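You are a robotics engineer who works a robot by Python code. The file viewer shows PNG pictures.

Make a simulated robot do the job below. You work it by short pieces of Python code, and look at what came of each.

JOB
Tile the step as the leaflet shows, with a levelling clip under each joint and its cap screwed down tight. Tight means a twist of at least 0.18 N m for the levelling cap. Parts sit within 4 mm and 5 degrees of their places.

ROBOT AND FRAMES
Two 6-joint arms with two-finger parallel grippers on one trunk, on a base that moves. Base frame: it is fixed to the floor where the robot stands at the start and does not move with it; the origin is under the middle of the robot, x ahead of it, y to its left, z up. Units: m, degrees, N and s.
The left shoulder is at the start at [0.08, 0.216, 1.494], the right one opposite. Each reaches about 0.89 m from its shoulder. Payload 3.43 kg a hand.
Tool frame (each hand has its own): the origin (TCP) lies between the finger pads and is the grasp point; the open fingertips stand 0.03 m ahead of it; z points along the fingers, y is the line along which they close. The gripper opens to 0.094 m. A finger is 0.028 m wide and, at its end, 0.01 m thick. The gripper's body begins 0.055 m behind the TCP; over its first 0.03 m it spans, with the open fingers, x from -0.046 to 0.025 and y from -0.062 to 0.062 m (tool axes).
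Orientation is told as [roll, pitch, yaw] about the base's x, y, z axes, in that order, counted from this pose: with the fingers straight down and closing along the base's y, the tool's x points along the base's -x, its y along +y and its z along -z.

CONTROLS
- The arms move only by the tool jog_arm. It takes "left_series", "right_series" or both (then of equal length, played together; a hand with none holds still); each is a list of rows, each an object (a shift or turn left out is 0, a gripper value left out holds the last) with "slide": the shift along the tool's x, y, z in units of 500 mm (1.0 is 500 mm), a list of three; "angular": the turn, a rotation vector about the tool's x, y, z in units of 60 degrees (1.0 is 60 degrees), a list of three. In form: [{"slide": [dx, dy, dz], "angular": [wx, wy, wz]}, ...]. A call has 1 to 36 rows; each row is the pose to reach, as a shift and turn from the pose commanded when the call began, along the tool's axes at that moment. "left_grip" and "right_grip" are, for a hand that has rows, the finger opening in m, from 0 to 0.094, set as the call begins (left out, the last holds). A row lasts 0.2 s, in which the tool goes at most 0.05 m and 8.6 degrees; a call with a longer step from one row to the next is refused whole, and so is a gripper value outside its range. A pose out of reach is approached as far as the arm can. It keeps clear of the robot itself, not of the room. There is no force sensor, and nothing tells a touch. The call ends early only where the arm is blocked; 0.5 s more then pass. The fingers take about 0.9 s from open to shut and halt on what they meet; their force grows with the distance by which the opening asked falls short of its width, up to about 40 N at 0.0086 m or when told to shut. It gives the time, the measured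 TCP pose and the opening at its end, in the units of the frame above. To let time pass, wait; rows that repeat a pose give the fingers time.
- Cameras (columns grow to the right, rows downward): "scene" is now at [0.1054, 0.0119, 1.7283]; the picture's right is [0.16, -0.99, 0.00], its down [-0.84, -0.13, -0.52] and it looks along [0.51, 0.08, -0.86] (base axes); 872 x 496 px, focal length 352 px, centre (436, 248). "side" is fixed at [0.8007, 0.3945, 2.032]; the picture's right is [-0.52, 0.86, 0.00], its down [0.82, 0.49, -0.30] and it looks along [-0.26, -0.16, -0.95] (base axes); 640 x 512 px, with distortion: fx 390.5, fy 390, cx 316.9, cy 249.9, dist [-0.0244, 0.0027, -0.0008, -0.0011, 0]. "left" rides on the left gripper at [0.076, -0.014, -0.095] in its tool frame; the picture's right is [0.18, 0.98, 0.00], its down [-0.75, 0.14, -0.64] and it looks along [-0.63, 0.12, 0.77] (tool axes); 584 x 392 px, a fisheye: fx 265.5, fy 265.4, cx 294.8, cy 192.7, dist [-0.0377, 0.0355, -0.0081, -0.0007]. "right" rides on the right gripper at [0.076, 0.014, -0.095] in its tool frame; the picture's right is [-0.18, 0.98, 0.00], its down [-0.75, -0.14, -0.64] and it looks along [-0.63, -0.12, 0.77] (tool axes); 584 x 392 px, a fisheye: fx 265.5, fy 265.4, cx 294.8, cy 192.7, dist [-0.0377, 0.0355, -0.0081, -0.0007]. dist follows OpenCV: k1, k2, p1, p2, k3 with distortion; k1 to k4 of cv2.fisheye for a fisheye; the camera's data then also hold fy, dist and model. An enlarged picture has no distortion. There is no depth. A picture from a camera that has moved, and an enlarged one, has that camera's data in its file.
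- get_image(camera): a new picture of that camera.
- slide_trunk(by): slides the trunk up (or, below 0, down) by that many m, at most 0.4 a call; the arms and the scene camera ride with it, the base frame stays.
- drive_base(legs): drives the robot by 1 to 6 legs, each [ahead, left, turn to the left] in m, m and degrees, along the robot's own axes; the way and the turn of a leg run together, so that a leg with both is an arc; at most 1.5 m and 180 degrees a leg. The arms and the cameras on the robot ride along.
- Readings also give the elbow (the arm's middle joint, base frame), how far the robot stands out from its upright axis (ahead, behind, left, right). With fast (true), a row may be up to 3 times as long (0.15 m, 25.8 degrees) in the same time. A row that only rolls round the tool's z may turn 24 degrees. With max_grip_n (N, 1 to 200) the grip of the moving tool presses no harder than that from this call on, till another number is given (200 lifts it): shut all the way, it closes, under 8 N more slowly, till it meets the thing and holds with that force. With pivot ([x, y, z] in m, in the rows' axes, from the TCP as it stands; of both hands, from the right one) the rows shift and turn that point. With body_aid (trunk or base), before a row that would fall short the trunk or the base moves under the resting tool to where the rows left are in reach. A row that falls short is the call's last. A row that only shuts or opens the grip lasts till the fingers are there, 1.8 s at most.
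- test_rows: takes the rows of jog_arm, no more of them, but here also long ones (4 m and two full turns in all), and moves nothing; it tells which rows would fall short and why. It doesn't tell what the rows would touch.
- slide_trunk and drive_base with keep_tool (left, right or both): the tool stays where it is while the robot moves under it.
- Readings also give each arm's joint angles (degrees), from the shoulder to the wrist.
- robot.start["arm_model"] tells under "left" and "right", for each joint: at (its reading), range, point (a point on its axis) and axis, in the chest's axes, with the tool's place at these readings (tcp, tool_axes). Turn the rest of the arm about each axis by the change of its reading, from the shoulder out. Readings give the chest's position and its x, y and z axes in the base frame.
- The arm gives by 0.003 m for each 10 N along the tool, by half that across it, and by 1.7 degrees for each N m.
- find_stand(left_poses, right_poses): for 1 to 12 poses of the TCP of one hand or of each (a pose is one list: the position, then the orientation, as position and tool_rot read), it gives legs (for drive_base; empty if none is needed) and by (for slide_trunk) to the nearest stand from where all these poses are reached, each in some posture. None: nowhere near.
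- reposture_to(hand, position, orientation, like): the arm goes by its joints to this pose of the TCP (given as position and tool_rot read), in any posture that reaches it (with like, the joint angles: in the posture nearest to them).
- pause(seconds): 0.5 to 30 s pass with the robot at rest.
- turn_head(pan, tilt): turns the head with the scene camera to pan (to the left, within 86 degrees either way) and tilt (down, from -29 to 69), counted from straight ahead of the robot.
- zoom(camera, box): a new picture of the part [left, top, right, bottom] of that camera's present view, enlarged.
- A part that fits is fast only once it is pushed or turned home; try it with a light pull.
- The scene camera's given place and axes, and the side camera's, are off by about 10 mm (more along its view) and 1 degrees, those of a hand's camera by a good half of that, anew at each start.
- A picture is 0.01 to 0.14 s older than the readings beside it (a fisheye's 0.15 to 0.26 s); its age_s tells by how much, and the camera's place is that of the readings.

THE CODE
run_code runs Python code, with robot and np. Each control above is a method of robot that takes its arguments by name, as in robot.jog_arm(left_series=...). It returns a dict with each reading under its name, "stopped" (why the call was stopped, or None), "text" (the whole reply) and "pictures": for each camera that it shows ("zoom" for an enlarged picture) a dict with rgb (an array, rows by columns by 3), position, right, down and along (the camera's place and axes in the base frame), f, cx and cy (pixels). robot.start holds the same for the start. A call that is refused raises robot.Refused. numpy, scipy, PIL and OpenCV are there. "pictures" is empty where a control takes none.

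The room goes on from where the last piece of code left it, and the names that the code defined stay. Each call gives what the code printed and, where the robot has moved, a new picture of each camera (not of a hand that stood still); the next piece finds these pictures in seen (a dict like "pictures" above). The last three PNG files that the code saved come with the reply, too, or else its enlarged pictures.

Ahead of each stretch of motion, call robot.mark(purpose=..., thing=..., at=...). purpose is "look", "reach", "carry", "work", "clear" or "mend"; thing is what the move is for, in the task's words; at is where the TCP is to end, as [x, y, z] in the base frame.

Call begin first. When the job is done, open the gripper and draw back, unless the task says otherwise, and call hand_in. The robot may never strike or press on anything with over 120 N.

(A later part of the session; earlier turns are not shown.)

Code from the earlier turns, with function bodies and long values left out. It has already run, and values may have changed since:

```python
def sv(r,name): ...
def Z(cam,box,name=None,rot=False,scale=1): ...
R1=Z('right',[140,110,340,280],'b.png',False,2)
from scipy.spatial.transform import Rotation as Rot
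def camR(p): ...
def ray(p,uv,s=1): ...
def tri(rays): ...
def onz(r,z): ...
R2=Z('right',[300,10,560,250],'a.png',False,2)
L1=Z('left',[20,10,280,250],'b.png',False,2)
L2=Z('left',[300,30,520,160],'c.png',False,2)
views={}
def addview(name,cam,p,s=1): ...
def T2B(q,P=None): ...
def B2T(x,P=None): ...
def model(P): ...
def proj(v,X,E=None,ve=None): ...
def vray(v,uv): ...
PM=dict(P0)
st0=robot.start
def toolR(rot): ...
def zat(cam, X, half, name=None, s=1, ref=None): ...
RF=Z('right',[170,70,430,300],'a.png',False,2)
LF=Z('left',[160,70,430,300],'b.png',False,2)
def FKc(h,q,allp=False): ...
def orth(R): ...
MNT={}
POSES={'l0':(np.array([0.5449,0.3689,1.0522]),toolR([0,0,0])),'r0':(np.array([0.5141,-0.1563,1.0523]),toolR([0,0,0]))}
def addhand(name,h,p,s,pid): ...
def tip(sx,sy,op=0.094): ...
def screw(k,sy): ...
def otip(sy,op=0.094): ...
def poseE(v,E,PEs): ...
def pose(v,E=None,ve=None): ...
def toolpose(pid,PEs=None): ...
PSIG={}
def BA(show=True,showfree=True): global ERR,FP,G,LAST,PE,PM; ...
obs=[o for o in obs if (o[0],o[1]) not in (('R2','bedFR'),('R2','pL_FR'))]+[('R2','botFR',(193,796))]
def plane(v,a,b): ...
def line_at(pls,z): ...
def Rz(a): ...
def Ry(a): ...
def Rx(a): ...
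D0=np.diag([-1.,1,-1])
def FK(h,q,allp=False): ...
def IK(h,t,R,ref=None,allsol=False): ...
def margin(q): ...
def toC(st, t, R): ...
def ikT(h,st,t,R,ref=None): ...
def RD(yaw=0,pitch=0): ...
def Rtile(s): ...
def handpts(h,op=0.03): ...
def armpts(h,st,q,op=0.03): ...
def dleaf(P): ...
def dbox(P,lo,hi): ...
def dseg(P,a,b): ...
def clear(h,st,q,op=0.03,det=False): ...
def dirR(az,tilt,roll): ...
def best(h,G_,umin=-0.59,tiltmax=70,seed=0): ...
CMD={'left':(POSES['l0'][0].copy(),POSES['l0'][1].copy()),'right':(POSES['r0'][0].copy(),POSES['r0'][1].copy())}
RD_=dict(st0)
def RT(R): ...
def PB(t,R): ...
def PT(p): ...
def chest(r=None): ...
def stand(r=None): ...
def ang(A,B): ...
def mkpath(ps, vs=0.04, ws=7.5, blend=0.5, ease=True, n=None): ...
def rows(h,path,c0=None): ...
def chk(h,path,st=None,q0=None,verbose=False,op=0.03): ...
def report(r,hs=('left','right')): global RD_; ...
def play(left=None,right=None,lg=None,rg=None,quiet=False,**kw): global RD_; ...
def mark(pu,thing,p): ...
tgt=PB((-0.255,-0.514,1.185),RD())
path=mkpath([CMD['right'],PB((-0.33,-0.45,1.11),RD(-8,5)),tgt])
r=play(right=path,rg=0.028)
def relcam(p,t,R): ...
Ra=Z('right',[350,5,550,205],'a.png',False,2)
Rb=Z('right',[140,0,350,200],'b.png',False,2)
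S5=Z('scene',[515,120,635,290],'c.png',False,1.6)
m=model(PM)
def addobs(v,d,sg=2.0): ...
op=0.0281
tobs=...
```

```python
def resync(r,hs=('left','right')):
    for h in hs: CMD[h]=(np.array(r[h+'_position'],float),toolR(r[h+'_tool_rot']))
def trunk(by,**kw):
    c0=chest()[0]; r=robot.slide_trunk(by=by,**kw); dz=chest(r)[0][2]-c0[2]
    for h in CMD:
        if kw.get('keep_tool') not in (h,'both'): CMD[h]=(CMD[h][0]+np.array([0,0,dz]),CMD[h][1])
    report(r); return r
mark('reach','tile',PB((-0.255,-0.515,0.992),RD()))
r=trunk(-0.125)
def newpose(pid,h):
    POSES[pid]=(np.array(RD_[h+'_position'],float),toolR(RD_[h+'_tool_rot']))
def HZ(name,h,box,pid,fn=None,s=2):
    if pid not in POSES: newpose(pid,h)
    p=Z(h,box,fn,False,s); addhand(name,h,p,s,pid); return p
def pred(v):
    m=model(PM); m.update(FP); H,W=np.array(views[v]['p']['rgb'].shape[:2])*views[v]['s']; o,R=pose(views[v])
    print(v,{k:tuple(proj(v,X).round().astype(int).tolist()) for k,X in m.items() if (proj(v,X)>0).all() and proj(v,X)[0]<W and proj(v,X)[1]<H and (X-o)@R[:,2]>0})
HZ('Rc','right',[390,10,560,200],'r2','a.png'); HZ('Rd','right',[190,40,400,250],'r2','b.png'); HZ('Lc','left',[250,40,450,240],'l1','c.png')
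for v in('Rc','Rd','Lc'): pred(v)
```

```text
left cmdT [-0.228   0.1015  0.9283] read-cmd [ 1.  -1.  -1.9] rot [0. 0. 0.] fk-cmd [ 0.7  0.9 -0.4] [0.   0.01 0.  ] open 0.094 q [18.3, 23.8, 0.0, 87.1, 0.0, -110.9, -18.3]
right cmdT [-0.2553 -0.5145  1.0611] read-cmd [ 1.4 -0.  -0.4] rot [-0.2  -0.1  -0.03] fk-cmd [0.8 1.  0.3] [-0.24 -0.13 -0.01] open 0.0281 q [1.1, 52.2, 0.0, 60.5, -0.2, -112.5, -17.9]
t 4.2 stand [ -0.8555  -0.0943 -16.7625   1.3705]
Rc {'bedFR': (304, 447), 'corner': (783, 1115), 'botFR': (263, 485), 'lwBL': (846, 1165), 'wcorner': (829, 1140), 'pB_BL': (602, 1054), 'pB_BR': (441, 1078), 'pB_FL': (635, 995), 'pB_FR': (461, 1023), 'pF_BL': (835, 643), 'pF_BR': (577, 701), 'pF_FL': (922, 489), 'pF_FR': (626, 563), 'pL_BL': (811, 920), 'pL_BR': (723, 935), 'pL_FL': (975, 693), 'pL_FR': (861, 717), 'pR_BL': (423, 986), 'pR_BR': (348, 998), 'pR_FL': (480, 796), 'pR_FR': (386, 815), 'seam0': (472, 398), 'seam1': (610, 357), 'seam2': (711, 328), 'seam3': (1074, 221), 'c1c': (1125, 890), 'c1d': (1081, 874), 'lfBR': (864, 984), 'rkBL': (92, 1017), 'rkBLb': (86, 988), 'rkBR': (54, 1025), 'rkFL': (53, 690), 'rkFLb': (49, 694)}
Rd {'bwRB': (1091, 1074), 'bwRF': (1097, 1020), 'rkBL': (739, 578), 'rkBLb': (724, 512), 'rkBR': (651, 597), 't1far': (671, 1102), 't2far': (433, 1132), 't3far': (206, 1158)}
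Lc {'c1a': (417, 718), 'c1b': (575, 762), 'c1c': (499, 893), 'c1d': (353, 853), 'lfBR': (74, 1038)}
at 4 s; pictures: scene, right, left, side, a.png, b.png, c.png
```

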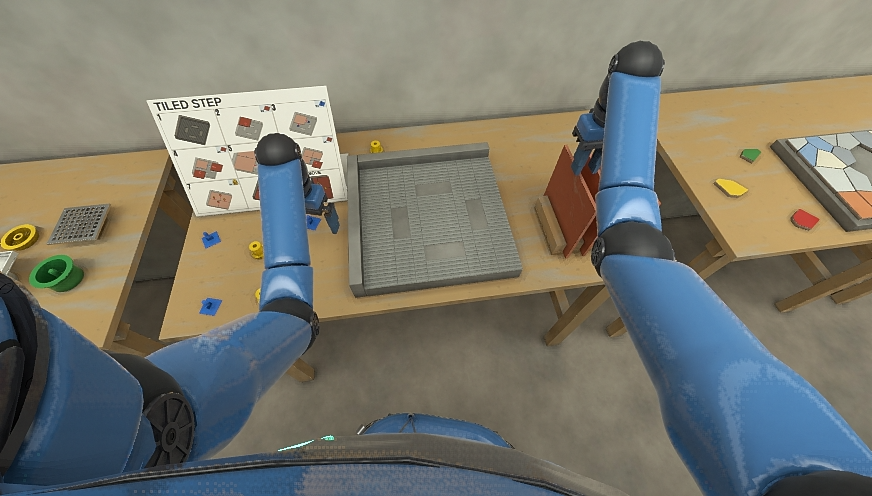

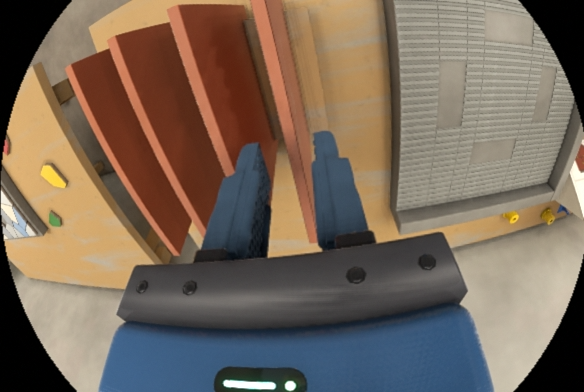

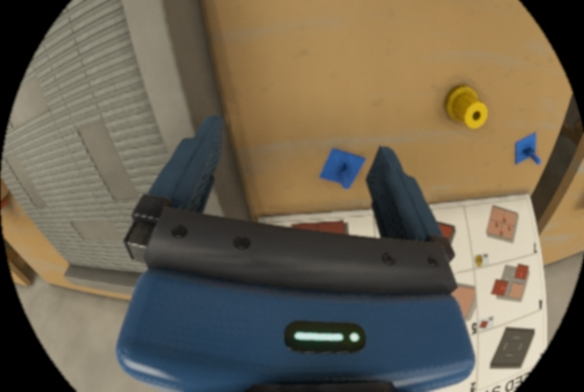

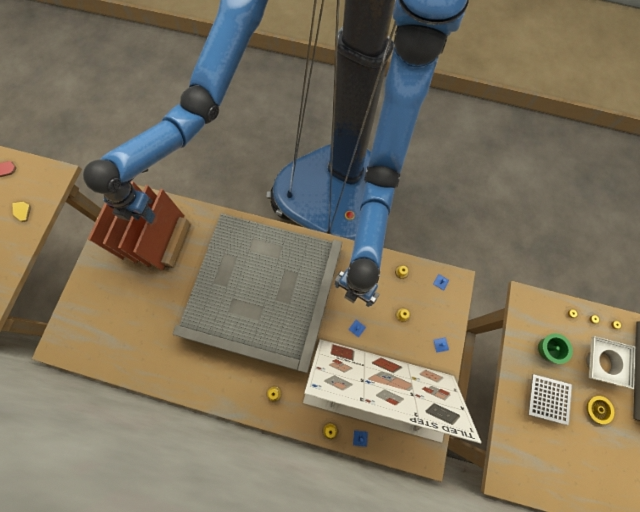

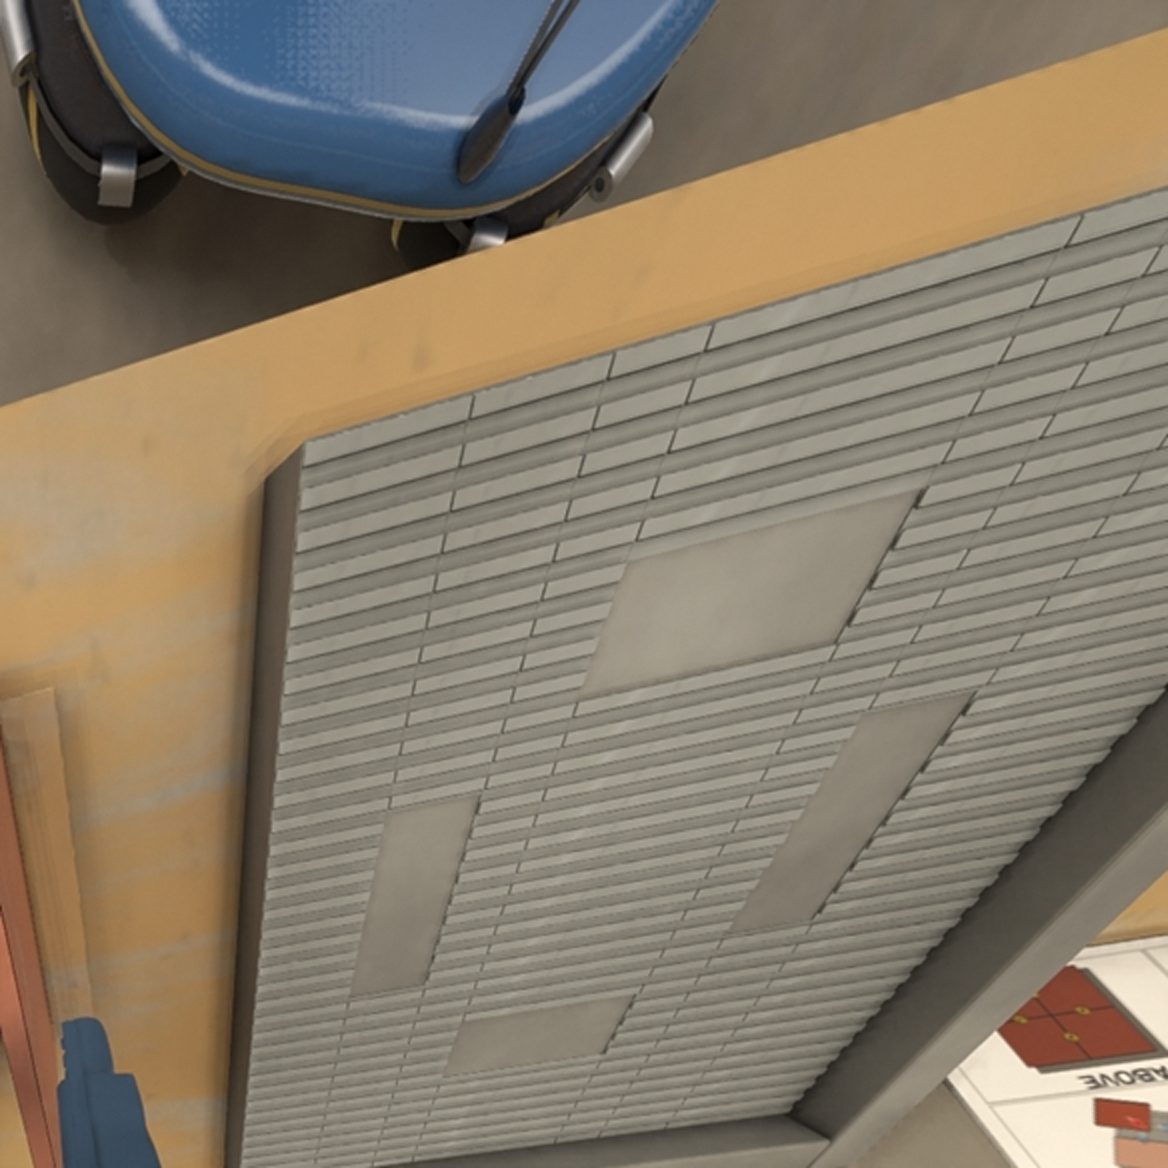

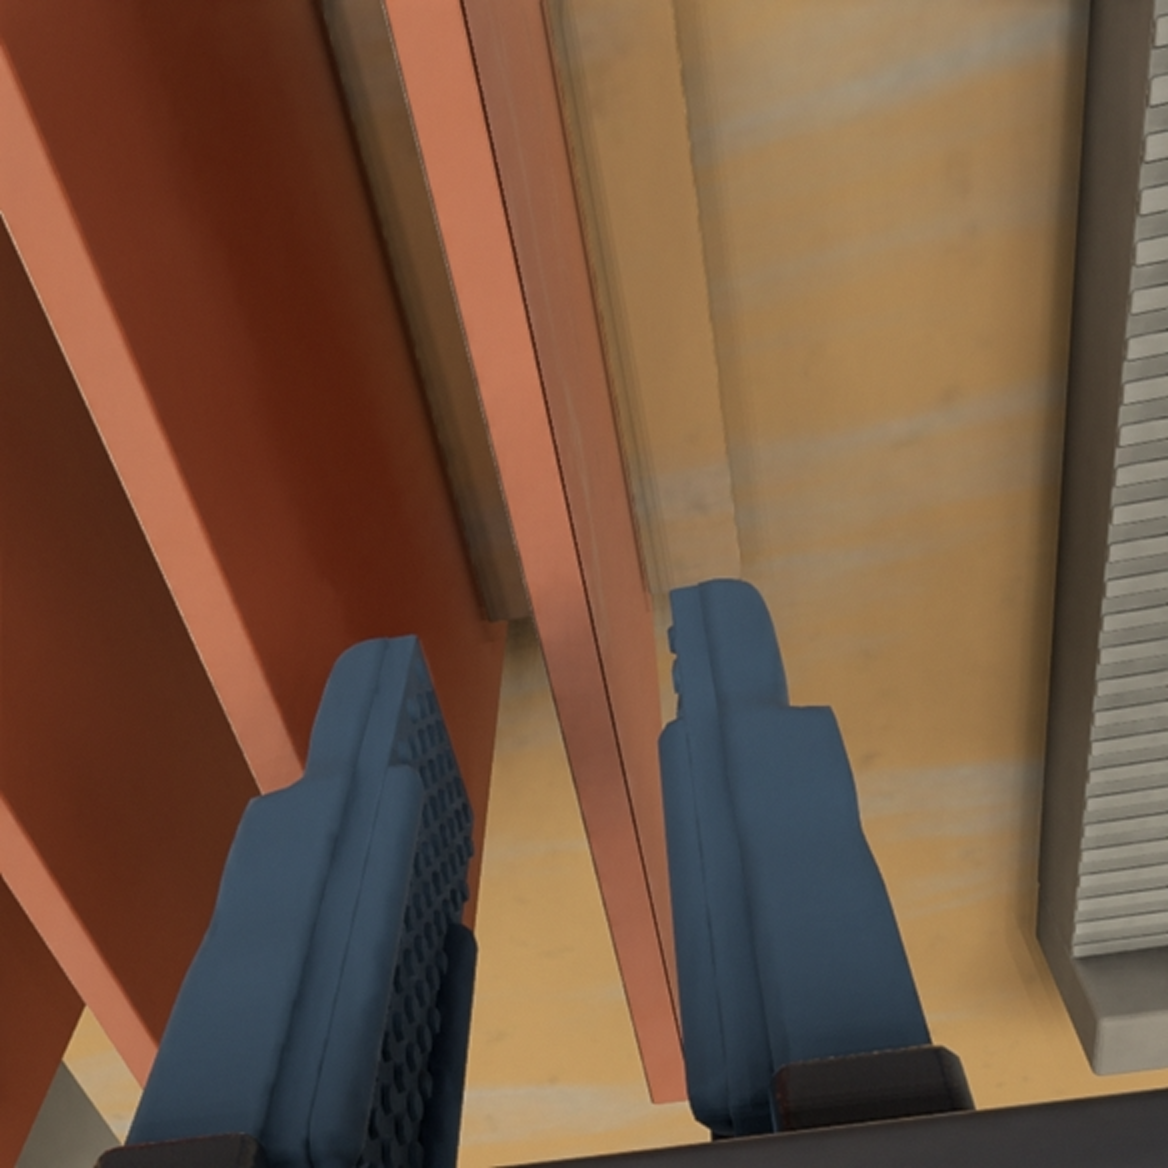

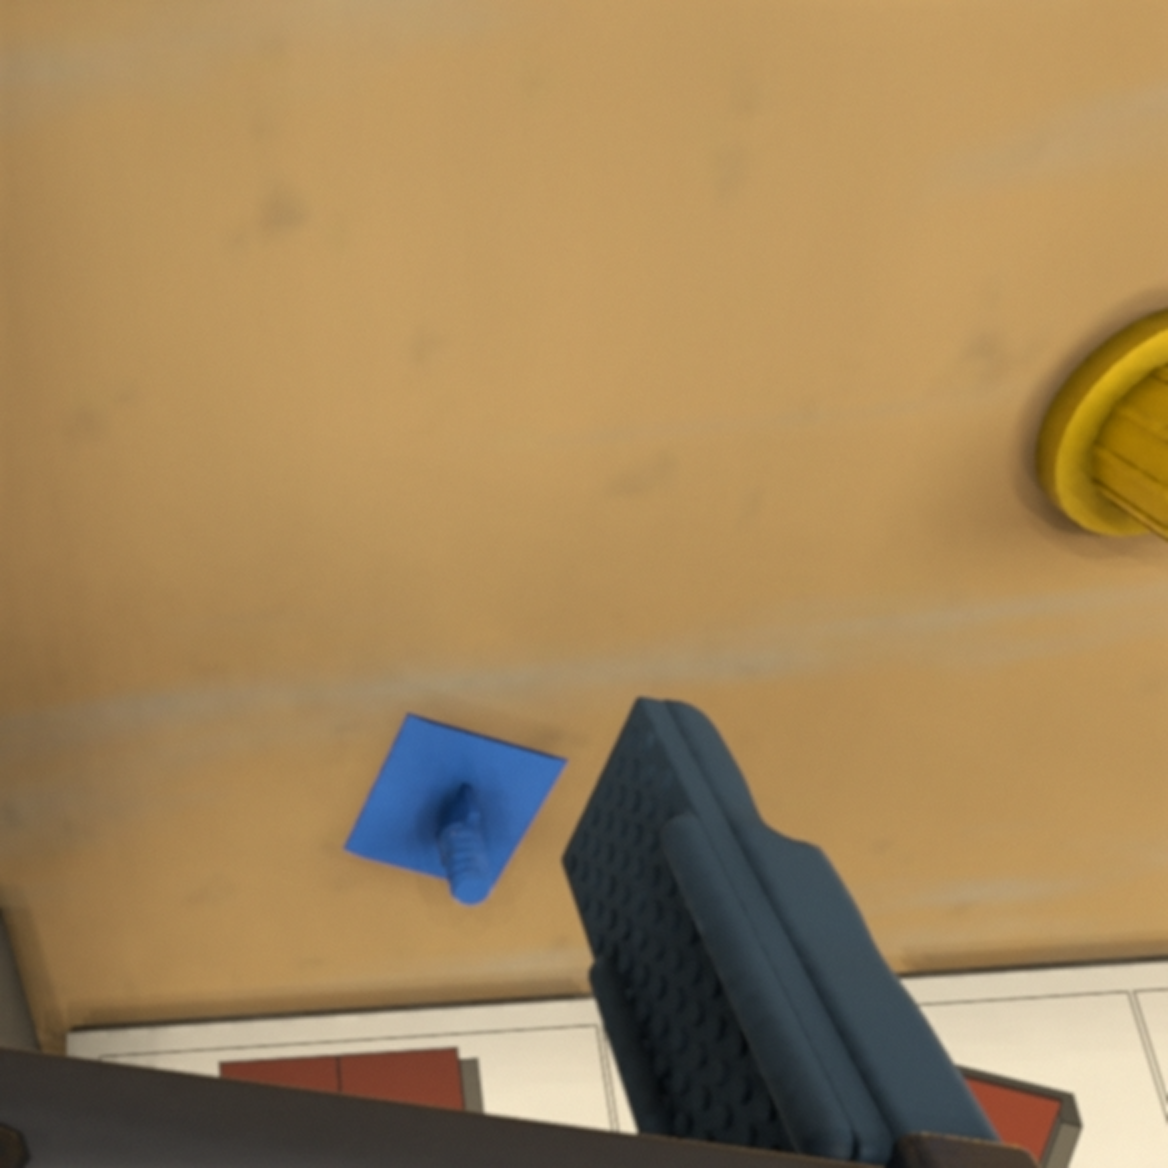

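```python
addobs('Rc',{'bedFR':(303,443),'botFR':(263,482),'corner':(788,1114),'wcorner':(832,1138),'seam0':(473,395),'seam1':(614,352),'seam2':(714,324),'seam3':(1083,213),'pF_FR':(626,562),'pF_FL':(927,487),'pF_BL':(840,642),'pF_BR':(578,700),'pL_FR':(865,715),'pL_FL':(979,691),'pL_BL':(816,919),'pL_BR':(728,934),'pR_FR':(387,813),'pR_FL':(481,795),'pR_BL':(426,985),'pR_BR':(350,997),'pB_FR':(463,1021),'pB_FL':(637,994),'pB_BL':(605,1053),'pB_BR':(444,1076)})
addobs('Lc',{'c1a':(408,714),'c1b':(567,760),'c1d':(344,849),'lfBR':(69,1032)})
tobs+=[('Lc','l1',tip(1,1),(640,697),2),('Lc','l1',tip(-1,1),(562,860),3),('Rd','r2',tip(1,-1,op),(415,635),2),('Rd','r2',tip(1,1,op),(669,591),2)]
HZ('Ld','left',[10,60,190,300],'l1','a.png'); pred('Ld')
HZ('Le','left',[440,75,550,175],'l1','b.png'); pred('Le')
Z('scene',[215,92,335,150],'c.png',False,1.5)
```

```text
Ld {'bedFL': (296, 143), 'corner': (527, 676), 'botFL': (419, 184), 'lwFL': (306, 69), 'lwFR': (220, 88), 'lwBL': (550, 707), 'lwBR': (528, 708), 'bwRB': (255, 719), 'bwRF': (236, 710), 'wcorner': (523, 697), 'pB_BL': (378, 644), 'pB_BR': (298, 649), 'pB_FL': (354, 619), 'pB_FR': (267, 625), 'pF_BL': (197, 453), 'pF_BR': (67, 468), 'pF_FL': (118, 371), 'pL_BL': (406, 592), 'pL_BR': (363, 595), 'pL_FL': (333, 489), 'pL_FR': (278, 494), 'pR_BL': (213, 606), 'pR_BR': (174, 609), 'pR_FL': (86, 514), 'pR_FR': (37, 519), 'seam4': (25, 196), 'seam5': (115, 178), 'c1a': (626, 538), 'c1b': (662, 548), 'c1c': (644, 578), 'c1d': (611, 569), 'c2a': (897, 515), 'c2b': (955, 492), 'c2c': (945, 527), 'c2d': (892, 546), 'c3a': (1048, 205), 'c3b': (1105, 230), 'k1': (894, 171), 'k2': (822, 485), 'k3': (512, 710), 'k4': (630, 720), 'lbase': (570, 689), 'lfBL': (924, 587), 'lfBR': (548, 611), 'lfTL': (1121, 979), 'lfTR': (548, 962), 'rkBL':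 (5, 609), 'rkBLb': (75, 579)}
Le {'c2a': (599, 770), 'c2b': (838, 677), 'c2c': (799, 820), 'c2d': (581, 899), 'k2': (290, 647), 'lfBL': (712, 1069)}
at 4 s; pictures: a.png, b.png, c.png
```

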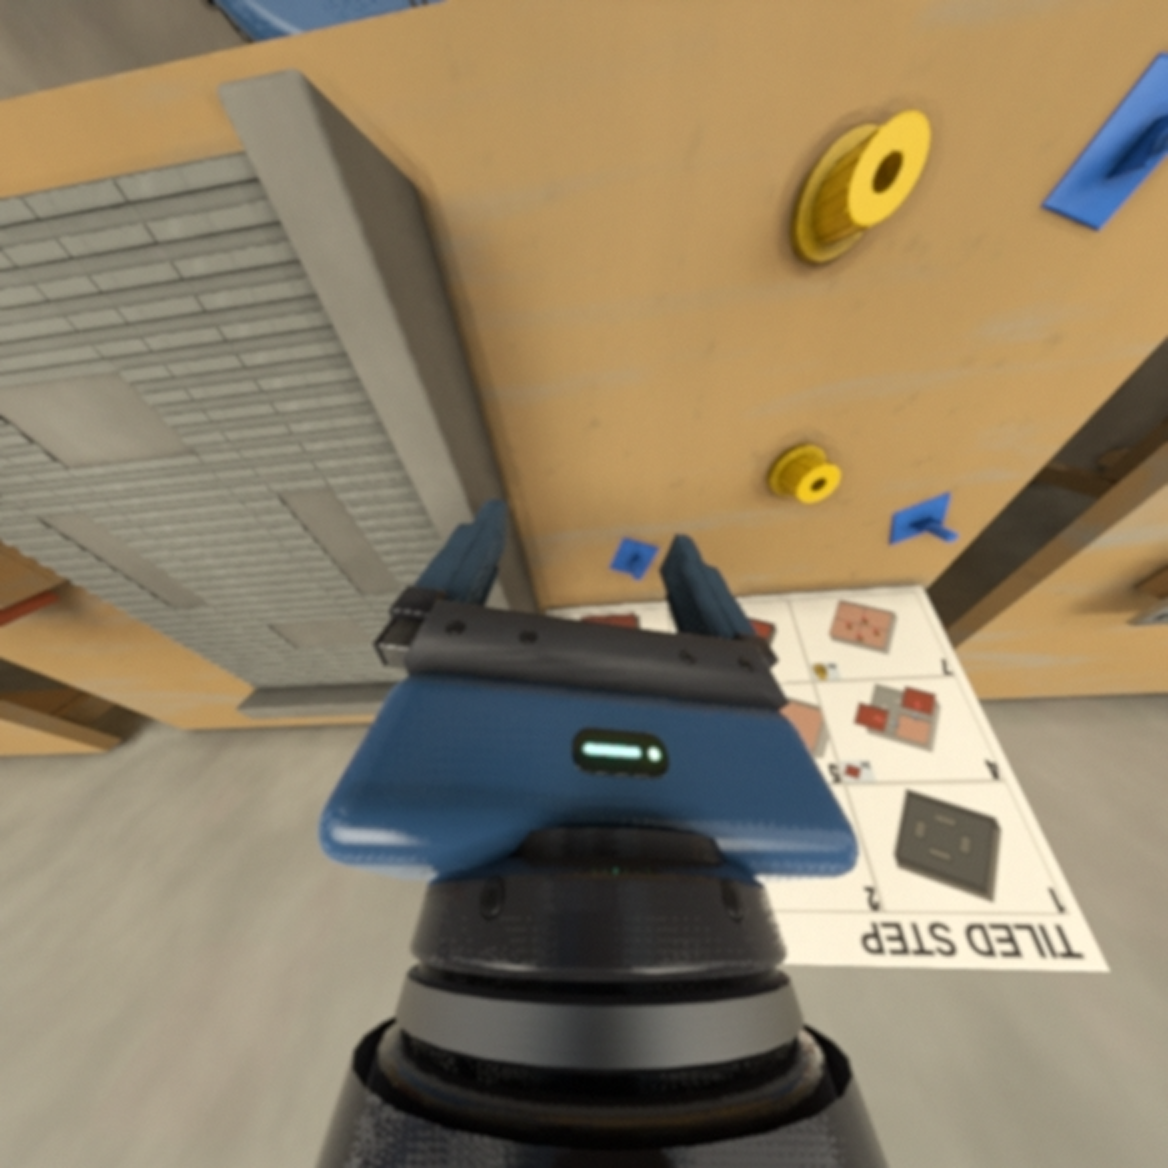

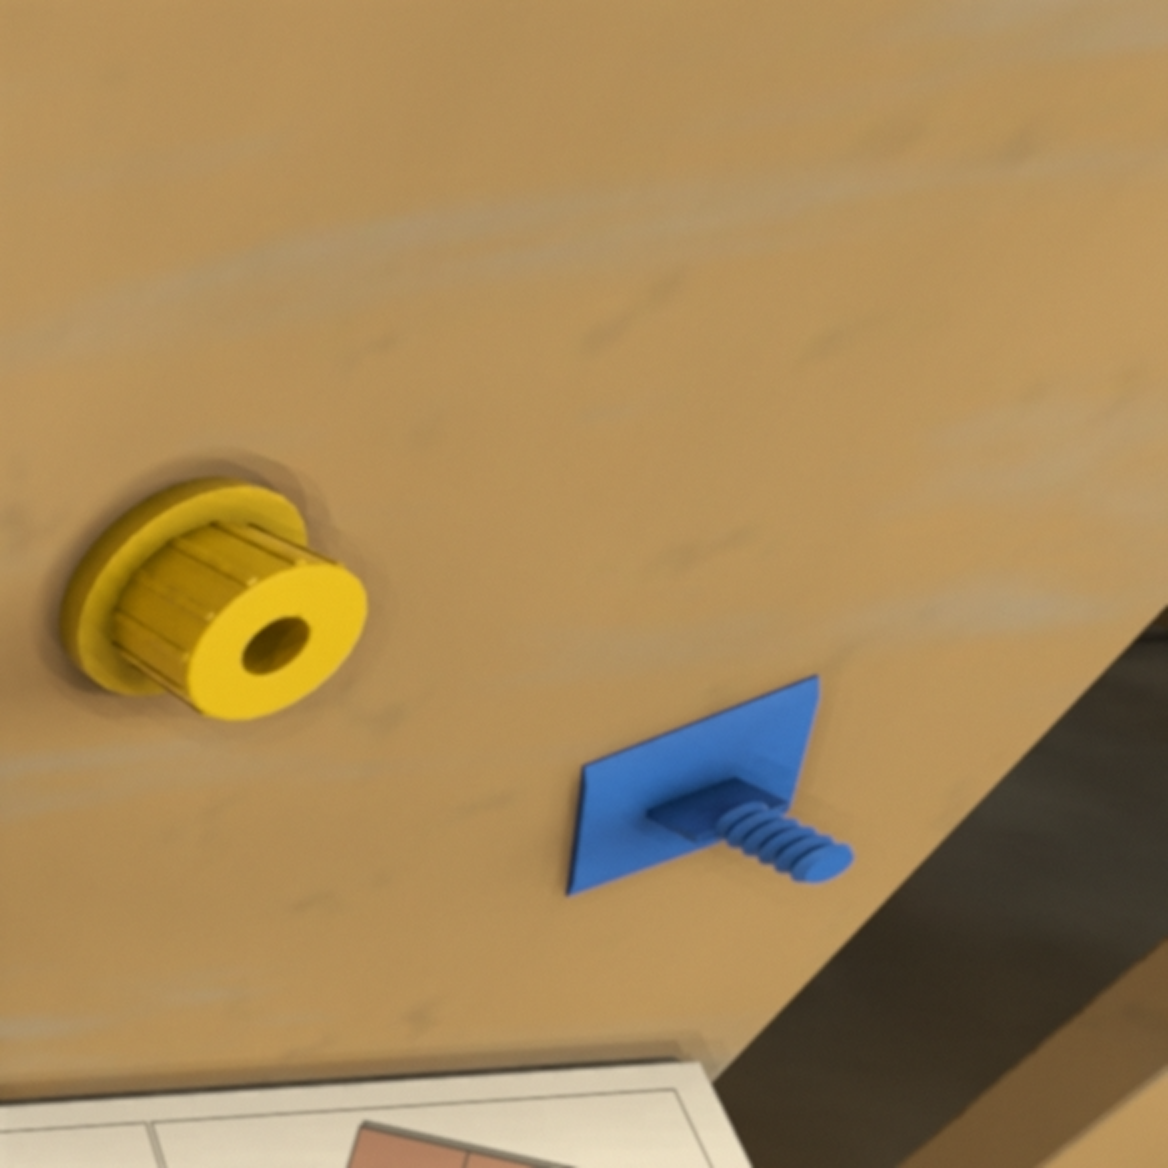

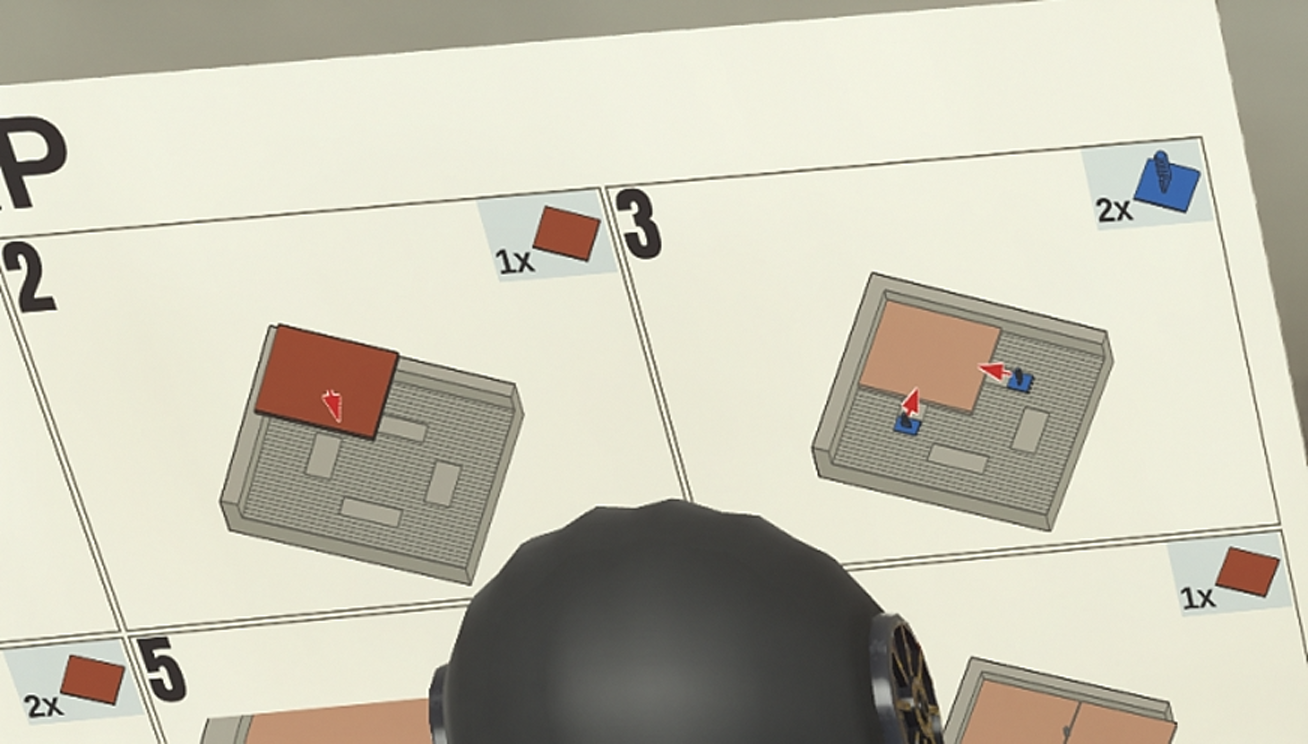

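```python
addobs('Ld',{'bedFL':(245,152),'botFL':(414,185),'lwFL':(298,70),'lwFR':(220,89),'bwRB':(257,715),'bwRF':(236,707),'pF_BL':(199,452),'pF_BR':(70,467),'pF_FL':(118,371),'pL_BL':(404,591),'pL_BR':(362,594),'pL_FL':(331,488),'pL_FR':(277,493),'pR_BL':(207,604),'pR_BR':(174,608),'pR_FL':(84,513),'pR_FR':(39,518),'seam4':(22,197),'seam5':(114,179),'c3a':(1044,206),'c3b':(1097,229),'k1':(888,172),'lfTL':(1109,971)})
obs=[o for o in obs if (o[0],o[1]) not in (('Ld','bedFL'),('L1','bwRB'),('RF','bedFR'))]
addobs('Le',{'c2a':(585,766),'c2b':(818,675),'c2d':(570,894),'k2':(276,645),'lfBL':(700,1062)},3)
POSES['l1']=((POSES['l1'][0]+CMD['left'][0])/2,POSES['l1'][1])
for n in('Lc','Ld','Le'): addhand(n,'left',views[n]['p'],2,'l1')
for p in POSES: PSIG[p]=(0.0008,0.15)
addobs('D3',{'s2':(1016,868),'s1':(180,700),'s3':(1014,243)}); addobs('Le',{'s2':(822,862)},3); addobs('Lc',{'s1':(470,888)},3); addobs('Ra',{'s1':(938,806)})
BA()
```

```text
rms 0.6026984874192626 bad []
ox=0.7920(1.0) oy=0.3369(0.9) yaw=16.7830(80.2) zb=0.8435(1.3) zt=0.7987(1.4) zw=0.8721(1.3) W=0.0281(0.5) Lu=0.3826(0.8) Lv=0.3829(0.8) v1=-0.0800(0.5) v2=-0.1232(0.5) v3=-0.1534(0.5) v4=-0.2528(0.6) v5=-0.2830(0.7) v6=-0.3265(0.7) u1=-0.0811(0.8) u2=-0.1232(0.8) u3=-0.1544(0.6) u4=-0.2536(0.7) u5=-0.2843(0.8) u6=-0.3274(0.8)
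fw=0.0137 fz=0.0300 fy=0.0010 sa=0.0217 sb=0.0396 sx=0.0241 sz=-0.0638 oy=0.0087 oz=0.0284
scene [-0.3582  2.0399  4.0746] [0.1329 0.4622 0.0911]
side [ -0.5611 -11.9736  -4.9912] [-0.4376 -0.052  -0.82  ]
left [ -3.1023   3.7931 -13.6389] [-0.5136  0.0545 -0.6492]
right [ 3.1539 -1.1313 -3.0983] [ 0.2202 -0.2899  0.2426]
l0 [ 0.2 -0.3  0.1] [ 0.01 -0.01  0.01]
l1 [0.1 0.7 0.4] [ 0.02 -0.11  0.02]
r0 [-0.3 -1.3  0.3] [-0.08  0.13 -0.02]
r1 [ 0.   0.6 -0.9] [0.31 0.07 0.04]
r2 [ 0.   0.  -0.1] [-0.05 -0.04 -0.05]
s0 [-0.  0. -0.] [-0.01 -0.   -0.01]
c1a [-0.1669  0.132   0.8004]
c1b [-0.1514  0.1684  0.8002]
c1c [-0.1147  0.1525  0.8006]
c1d [-0.1307  0.1164  0.8008]
c2a [-0.1683  0.3798  0.8007]
c2b [-0.1858  0.4158  0.8005]
c2c [-0.1505  0.4333  0.8006]
c2d [-0.1329  0.3971  0.8006]
c3a [-0.3434  0.3474  0.801 ]
c3b [-0.3319  0.3852  0.8003]
k1 [-0.3547  0.2403  0.8343]
k2 [-0.2185  0.2718  0.834 ]
k3 [ 0.1113 -0.0518  0.8335]
k4 [0.1681 0.1357 0.832 ]
lbase [0.1154 0.0385 0.801 ]
lfBL [-0.0782  0.4567  0.8067]
lfBR [-0.0767  0.038   0.8039]
lfTL [0.0705 0.4573 1.0653]
lfTR [0.0711 0.0388 1.0652]
rkBL [-0.1744 -0.484   0.8482]
rkBLb [-0.1731 -0.4843  0.8007]
rkBR [-0.174  -0.5088  0.8495]
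rkFL [-0.3334 -0.4838  0.8477]
rkFLb [-0.3324 -0.4844  0.7988]
rkFR [-0.333  -0.5097  0.8479]
s1 [-0.1416  0.1419  0.8329]
s2 [-0.1594  0.4057  0.8315]
t1far [-0.1548 -0.5143  1.012 ]
t1nb [-0.3528 -0.5118  0.8105]
t1near [-0.354  -0.5145  1.0112]
t2far [-0.155  -0.56    1.0124]
t2near [-0.3539 -0.5602  1.0119]
t3far [-0.1552 -0.6057  1.0124]
t3near [-0.354  -0.6068  1.0106]
t4far [-0.155  -0.6522  1.0116]
t4near [-0.3541 -0.6529  1.0103]
at 4 s; pictures: none, as the robot has not moved
```

```python
g=PB((-0.2544,-0.5143,0.9935),RD())
mark('reach','tile',g)
play(right=mkpath([CMD['right'],g],vs=0.025))
r=play(right=[g],rg=0.0)
lay=PB((-0.421,-0.112,0.8473),Rtile(1))
mark('carry','tile',lay)
up=PB((-0.2544,-0.5143,1.0435),RD())
p=mkpath([g,up],vs=0.018); chk('right',p)
if 0.003<r['right_opening']<0.010: play(right=p)
HZ('Re','right',[190,0,400,230],'r3','a.png')
```

```text
right cmdT [-0.2544 -0.5143  0.9935] read-cmd [ 0.8 -0.5 -2.5] rot [-0.2   0.   -0.08] fk-cmd [-0.5  0.4 -2.4] [-0.18  0.08 -0.13] open 0.0281 q [1.2, 49.2, 0.0, 53.6, -0.2, -102.8, -17.9]
t 5.6 stand [ -0.8548  -0.0935 -16.783    1.3704]
right cmdT [-0.2544 -0.5143  0.9935] read-cmd [ 0.1  0.3 -2. ] rot [-0.1   0.   -0.08] fk-cmd [ 0.   0.8 -1.8] [-0.09  0.05 -0.1 ] open 0.012 q [1.2, 49.3, 0.0, 53.5, -0.1, -102.8, -17.9]
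t 6.3 stand [ -0.8547  -0.0934 -16.7773   1.3704]
right rows 5 margin 4.8 max dq 2 {'leaf': 0.562, 'wall': 0.435, 'kerb': 0.282, 'strut': 0.637} end q [   1.   51.    0.   59.   -0. -110.  -18.]
at 6 s; pictures: scene, right, side, a.png
```

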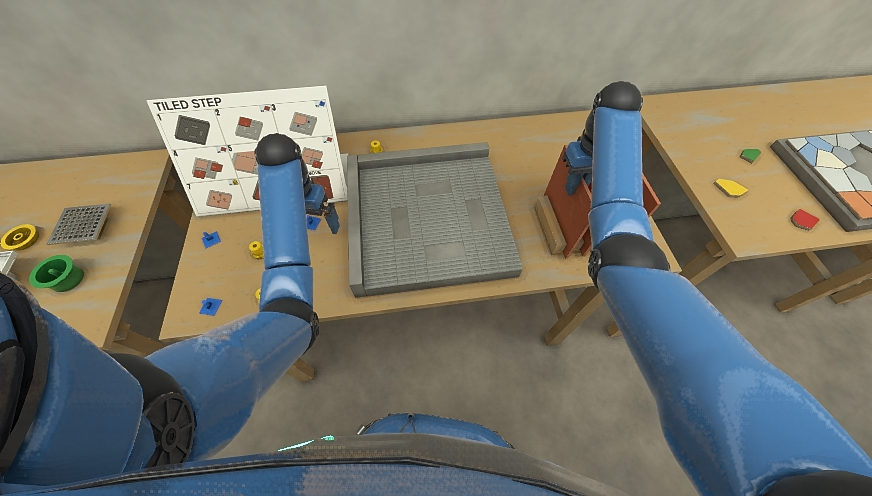

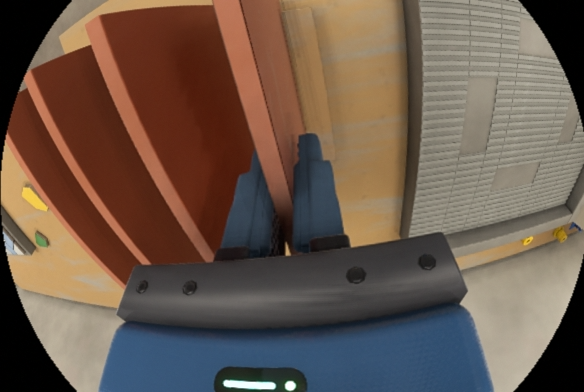

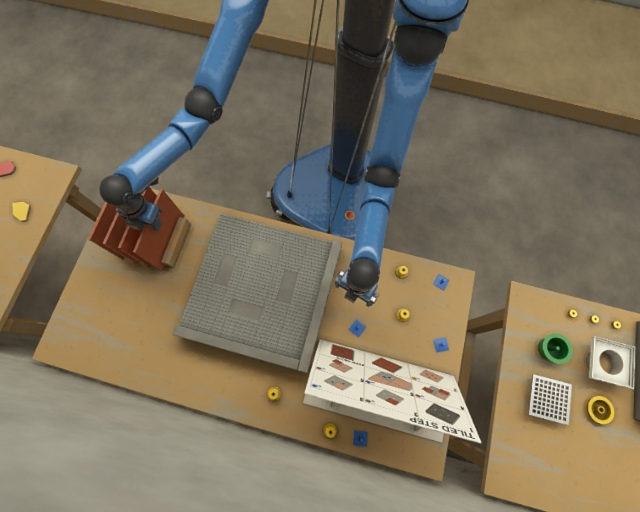

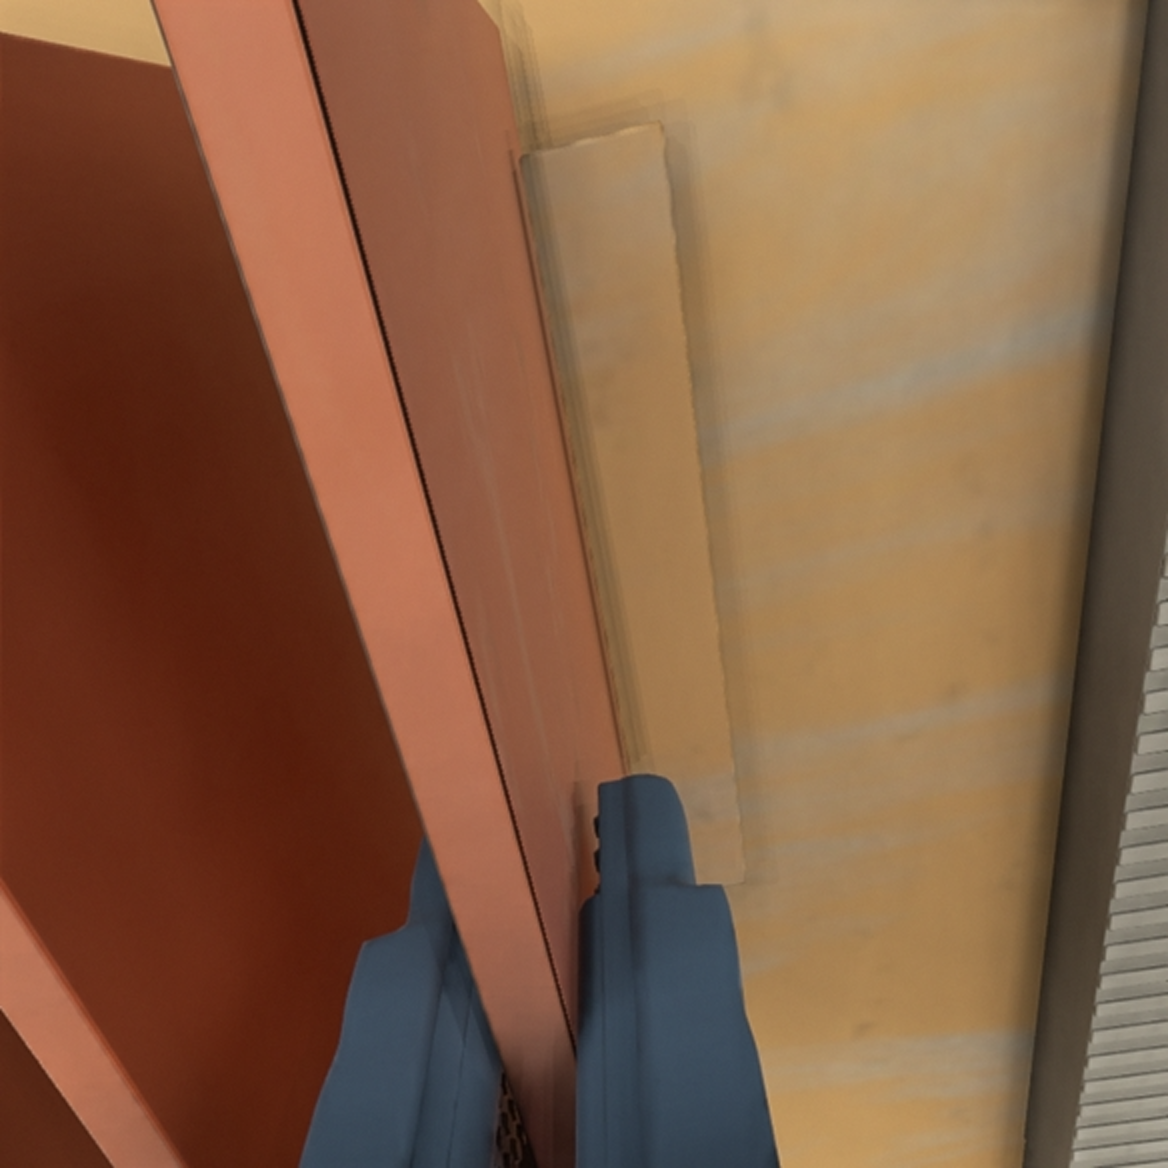

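```python
r=robot.get_image(camera='right'); print(r['text'])
def tilepts(p,depth=0.02):
    t,R=p; return np.array([t+R@np.array([x,0,z-depth]) for x in(-0.1,0,0.1) for z in(0,0.1,0.2)])
def carry_path(v0,vlay,zend,ulay=-0.421,zg=1.0435):
    ps=[PB((-0.2544,v0,zg),RD())]
    ps.append(PB((-0.262,v0+0.035,zg+0.008),Rz(-4)@Rx(14)@D0))
    ps.append(PB((-0.31,v0+0.115,1.03),Rz(-30)@Rx(42)@D0))
    ps.append(PB((-0.385,(v0+0.115+vlay)/2+0.02,0.96),Rz(-66)@Rx(72)@D0))
    ps.append(PB((ulay-0.003,vlay-0.012,zend+0.035),Rz(-88)@Rx(89)@D0))
    ps.append(PB((ulay-0.003,vlay,zend),Rtile(1)))
    return ps
ps=[CMD['right']]+carry_path(-0.5143,-0.115,0.866)
path=mkpath(ps,vs=[0.018,0.03,0.035,0.035,0.035,0.02],ws=6.5)
chk('right',path,verbose=True)
for p in path:
    X=np.array([B2T(x) for x in tilepts(p)]); print(X.min(0).round(3),X.max(0).round(3))
print(robot.test_rows(right_series=rows('right',path))['text'])
```

```text
taken
[-0.254 -0.514  1.   ] [   1.   50.    0.   54.   -0. -104.  -18.]
[-0.254 -0.514  1.016] [   1.   50.    0.   56.   -0. -106.  -18.]
[-0.254 -0.514  1.034] [   1.   51.    0.   58.   -0. -109.  -18.]
[-0.256 -0.507  1.045] [   2.   51.    0.   59.    3. -111.  -17.]
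[-0.259 -0.492  1.049] [   2.   51.    0.   60.    9. -113.  -13.]
[-0.264 -0.477  1.05 ] [   3.   49.    0.   63.   16. -115.   -9.]
[-0.271 -0.464  1.047] [   4.   46.    0.   68.   21. -115.   -3.]
[-0.279 -0.45   1.044] [   4.   43.    0.   73.   27. -115.    3.]
[-0.288 -0.437  1.04 ] [   5.   39.    0.   77.   32. -113.    9.]
[-0.296 -0.423  1.036] [   5.   35.    0.   82.   36. -111.   15.]
[-0.304 -0.41   1.033] [   6.   31.    0.   86.   41. -108.   20.]
[-0.312 -0.394  1.028] [   6.   27.    0.   91.   44. -104.   25.]
[-0.323 -0.372  1.018] [  5.  20.   0.  97.  45. -98.  29.]
[-0.333 -0.35   1.009] [  3.  14.   0. 102.  46. -91.  32.]
[-0.343 -0.327  0.999] [  1.   8.   0. 107.  46. -82.  34.]
[-0.354 -0.305  0.989] [ -2.   2.   0. 110.  46. -72.  37.]
[-0.364 -0.283  0.98 ] [ -6.  -3.   0. 112.  45. -61.  40.]
[-0.374 -0.261  0.97 ] [-11.  -8.   0. 112.  43. -49.  43.]
[-0.384 -0.238  0.96 ] [-18. -12.   0. 112.  39. -36.  48.]
[-0.394 -0.213  0.947] [-27. -15.   0. 109.  26. -21.  63.]
[-0.403 -0.188  0.933] [-36. -15.   0. 105. -31. -11. 120.]
[-0.412 -0.162  0.92 ] [-46. -14.   0.  98. -86. -21. 178.]
[-0.42  -0.137  0.906] [ -55.  -11.    0.   90. -100.  -35. -166.]
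[-0.424 -0.123  0.889] [ -59.   -8.    0.   83. -105.  -43. -159.]
[-0.424 -0.117  0.872] [ -61.   -5.    0.   77. -108.  -46. -155.]
[-0.424 -0.115  0.866] [ -61.   -4.    0.   75. -109.  -48. -153.]
right rows 26 margin -5.9 max dq 344 {'leaf': 0.347, 'wall': 0.435, 'kerb': 0.102, 'strut': 0.474} end q [ -61.   -4.    0.   75. -109.  -48. -153.]
[-0.354 -0.514  0.82 ] [-0.154 -0.514  1.02 ]
[-0.354 -0.514  0.836] [-0.154 -0.514  1.036]
[-0.354 -0.514  0.854] [-0.154 -0.514  1.054]
[-0.356 -0.51   0.865] [-0.156 -0.497  1.065]
[-0.359 -0.5    0.871] [-0.158 -0.46   1.069]
[-0.364 -0.491  0.876] [-0.159 -0.423  1.07 ]
[-0.372 -0.486  0.876] [-0.16  -0.389  1.068]
[-0.379 -0.481  0.877] [-0.161 -0.356  1.064]
[-0.386 -0.476  0.88 ] [-0.162 -0.325  1.06 ]
[-0.393 -0.471  0.884] [-0.162 -0.294  1.055]
[-0.399 -0.466  0.89 ] [-0.163 -0.266  1.05 ]
[-0.405 -0.457  0.895] [-0.163 -0.238  1.043]
[-0.412 -0.442  0.893] [-0.162 -0.209  1.034]
[-0.419 -0.427  0.892] [-0.163 -0.181  1.025]
[-0.425 -0.41   0.892] [-0.165 -0.156  1.014]
[-0.43  -0.393  0.894] [-0.168 -0.133  1.004]
[-0.435 -0.375  0.896] [-0.173 -0.112  0.992]
[-0.439 -0.357  0.9  ] [-0.179 -0.093  0.98 ]
[-0.443 -0.337  0.903] [-0.187 -0.077  0.967]
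[-0.445 -0.314  0.902] [-0.196 -0.062  0.953]
[-0.446 -0.289  0.9  ] [-0.206 -0.048  0.938]
[-0.447 -0.264  0.898] [-0.219 -0.036  0.923]
[-0.447 -0.238  0.898] [-0.234 -0.025  0.907]
[-0.446 -0.223  0.887] [-0.242 -0.019  0.89 ]
[-0.445 -0.217  0.872] [-0.243 -0.016  0.872]
[-0.444 -0.215  0.866] [-0.244 -0.015  0.866]
right hand would fall short: row 23, 24, 25, 26 (row 23: joint 6 at its end (1 is at the shoulder); short by 0.031 m and 7.0 degrees; the last pose is in reach with the trunk moved by -0.05 m; with body_aid the robot looks for a place from which the rows are in reach)
at 6 s; pictures: scene, side
```

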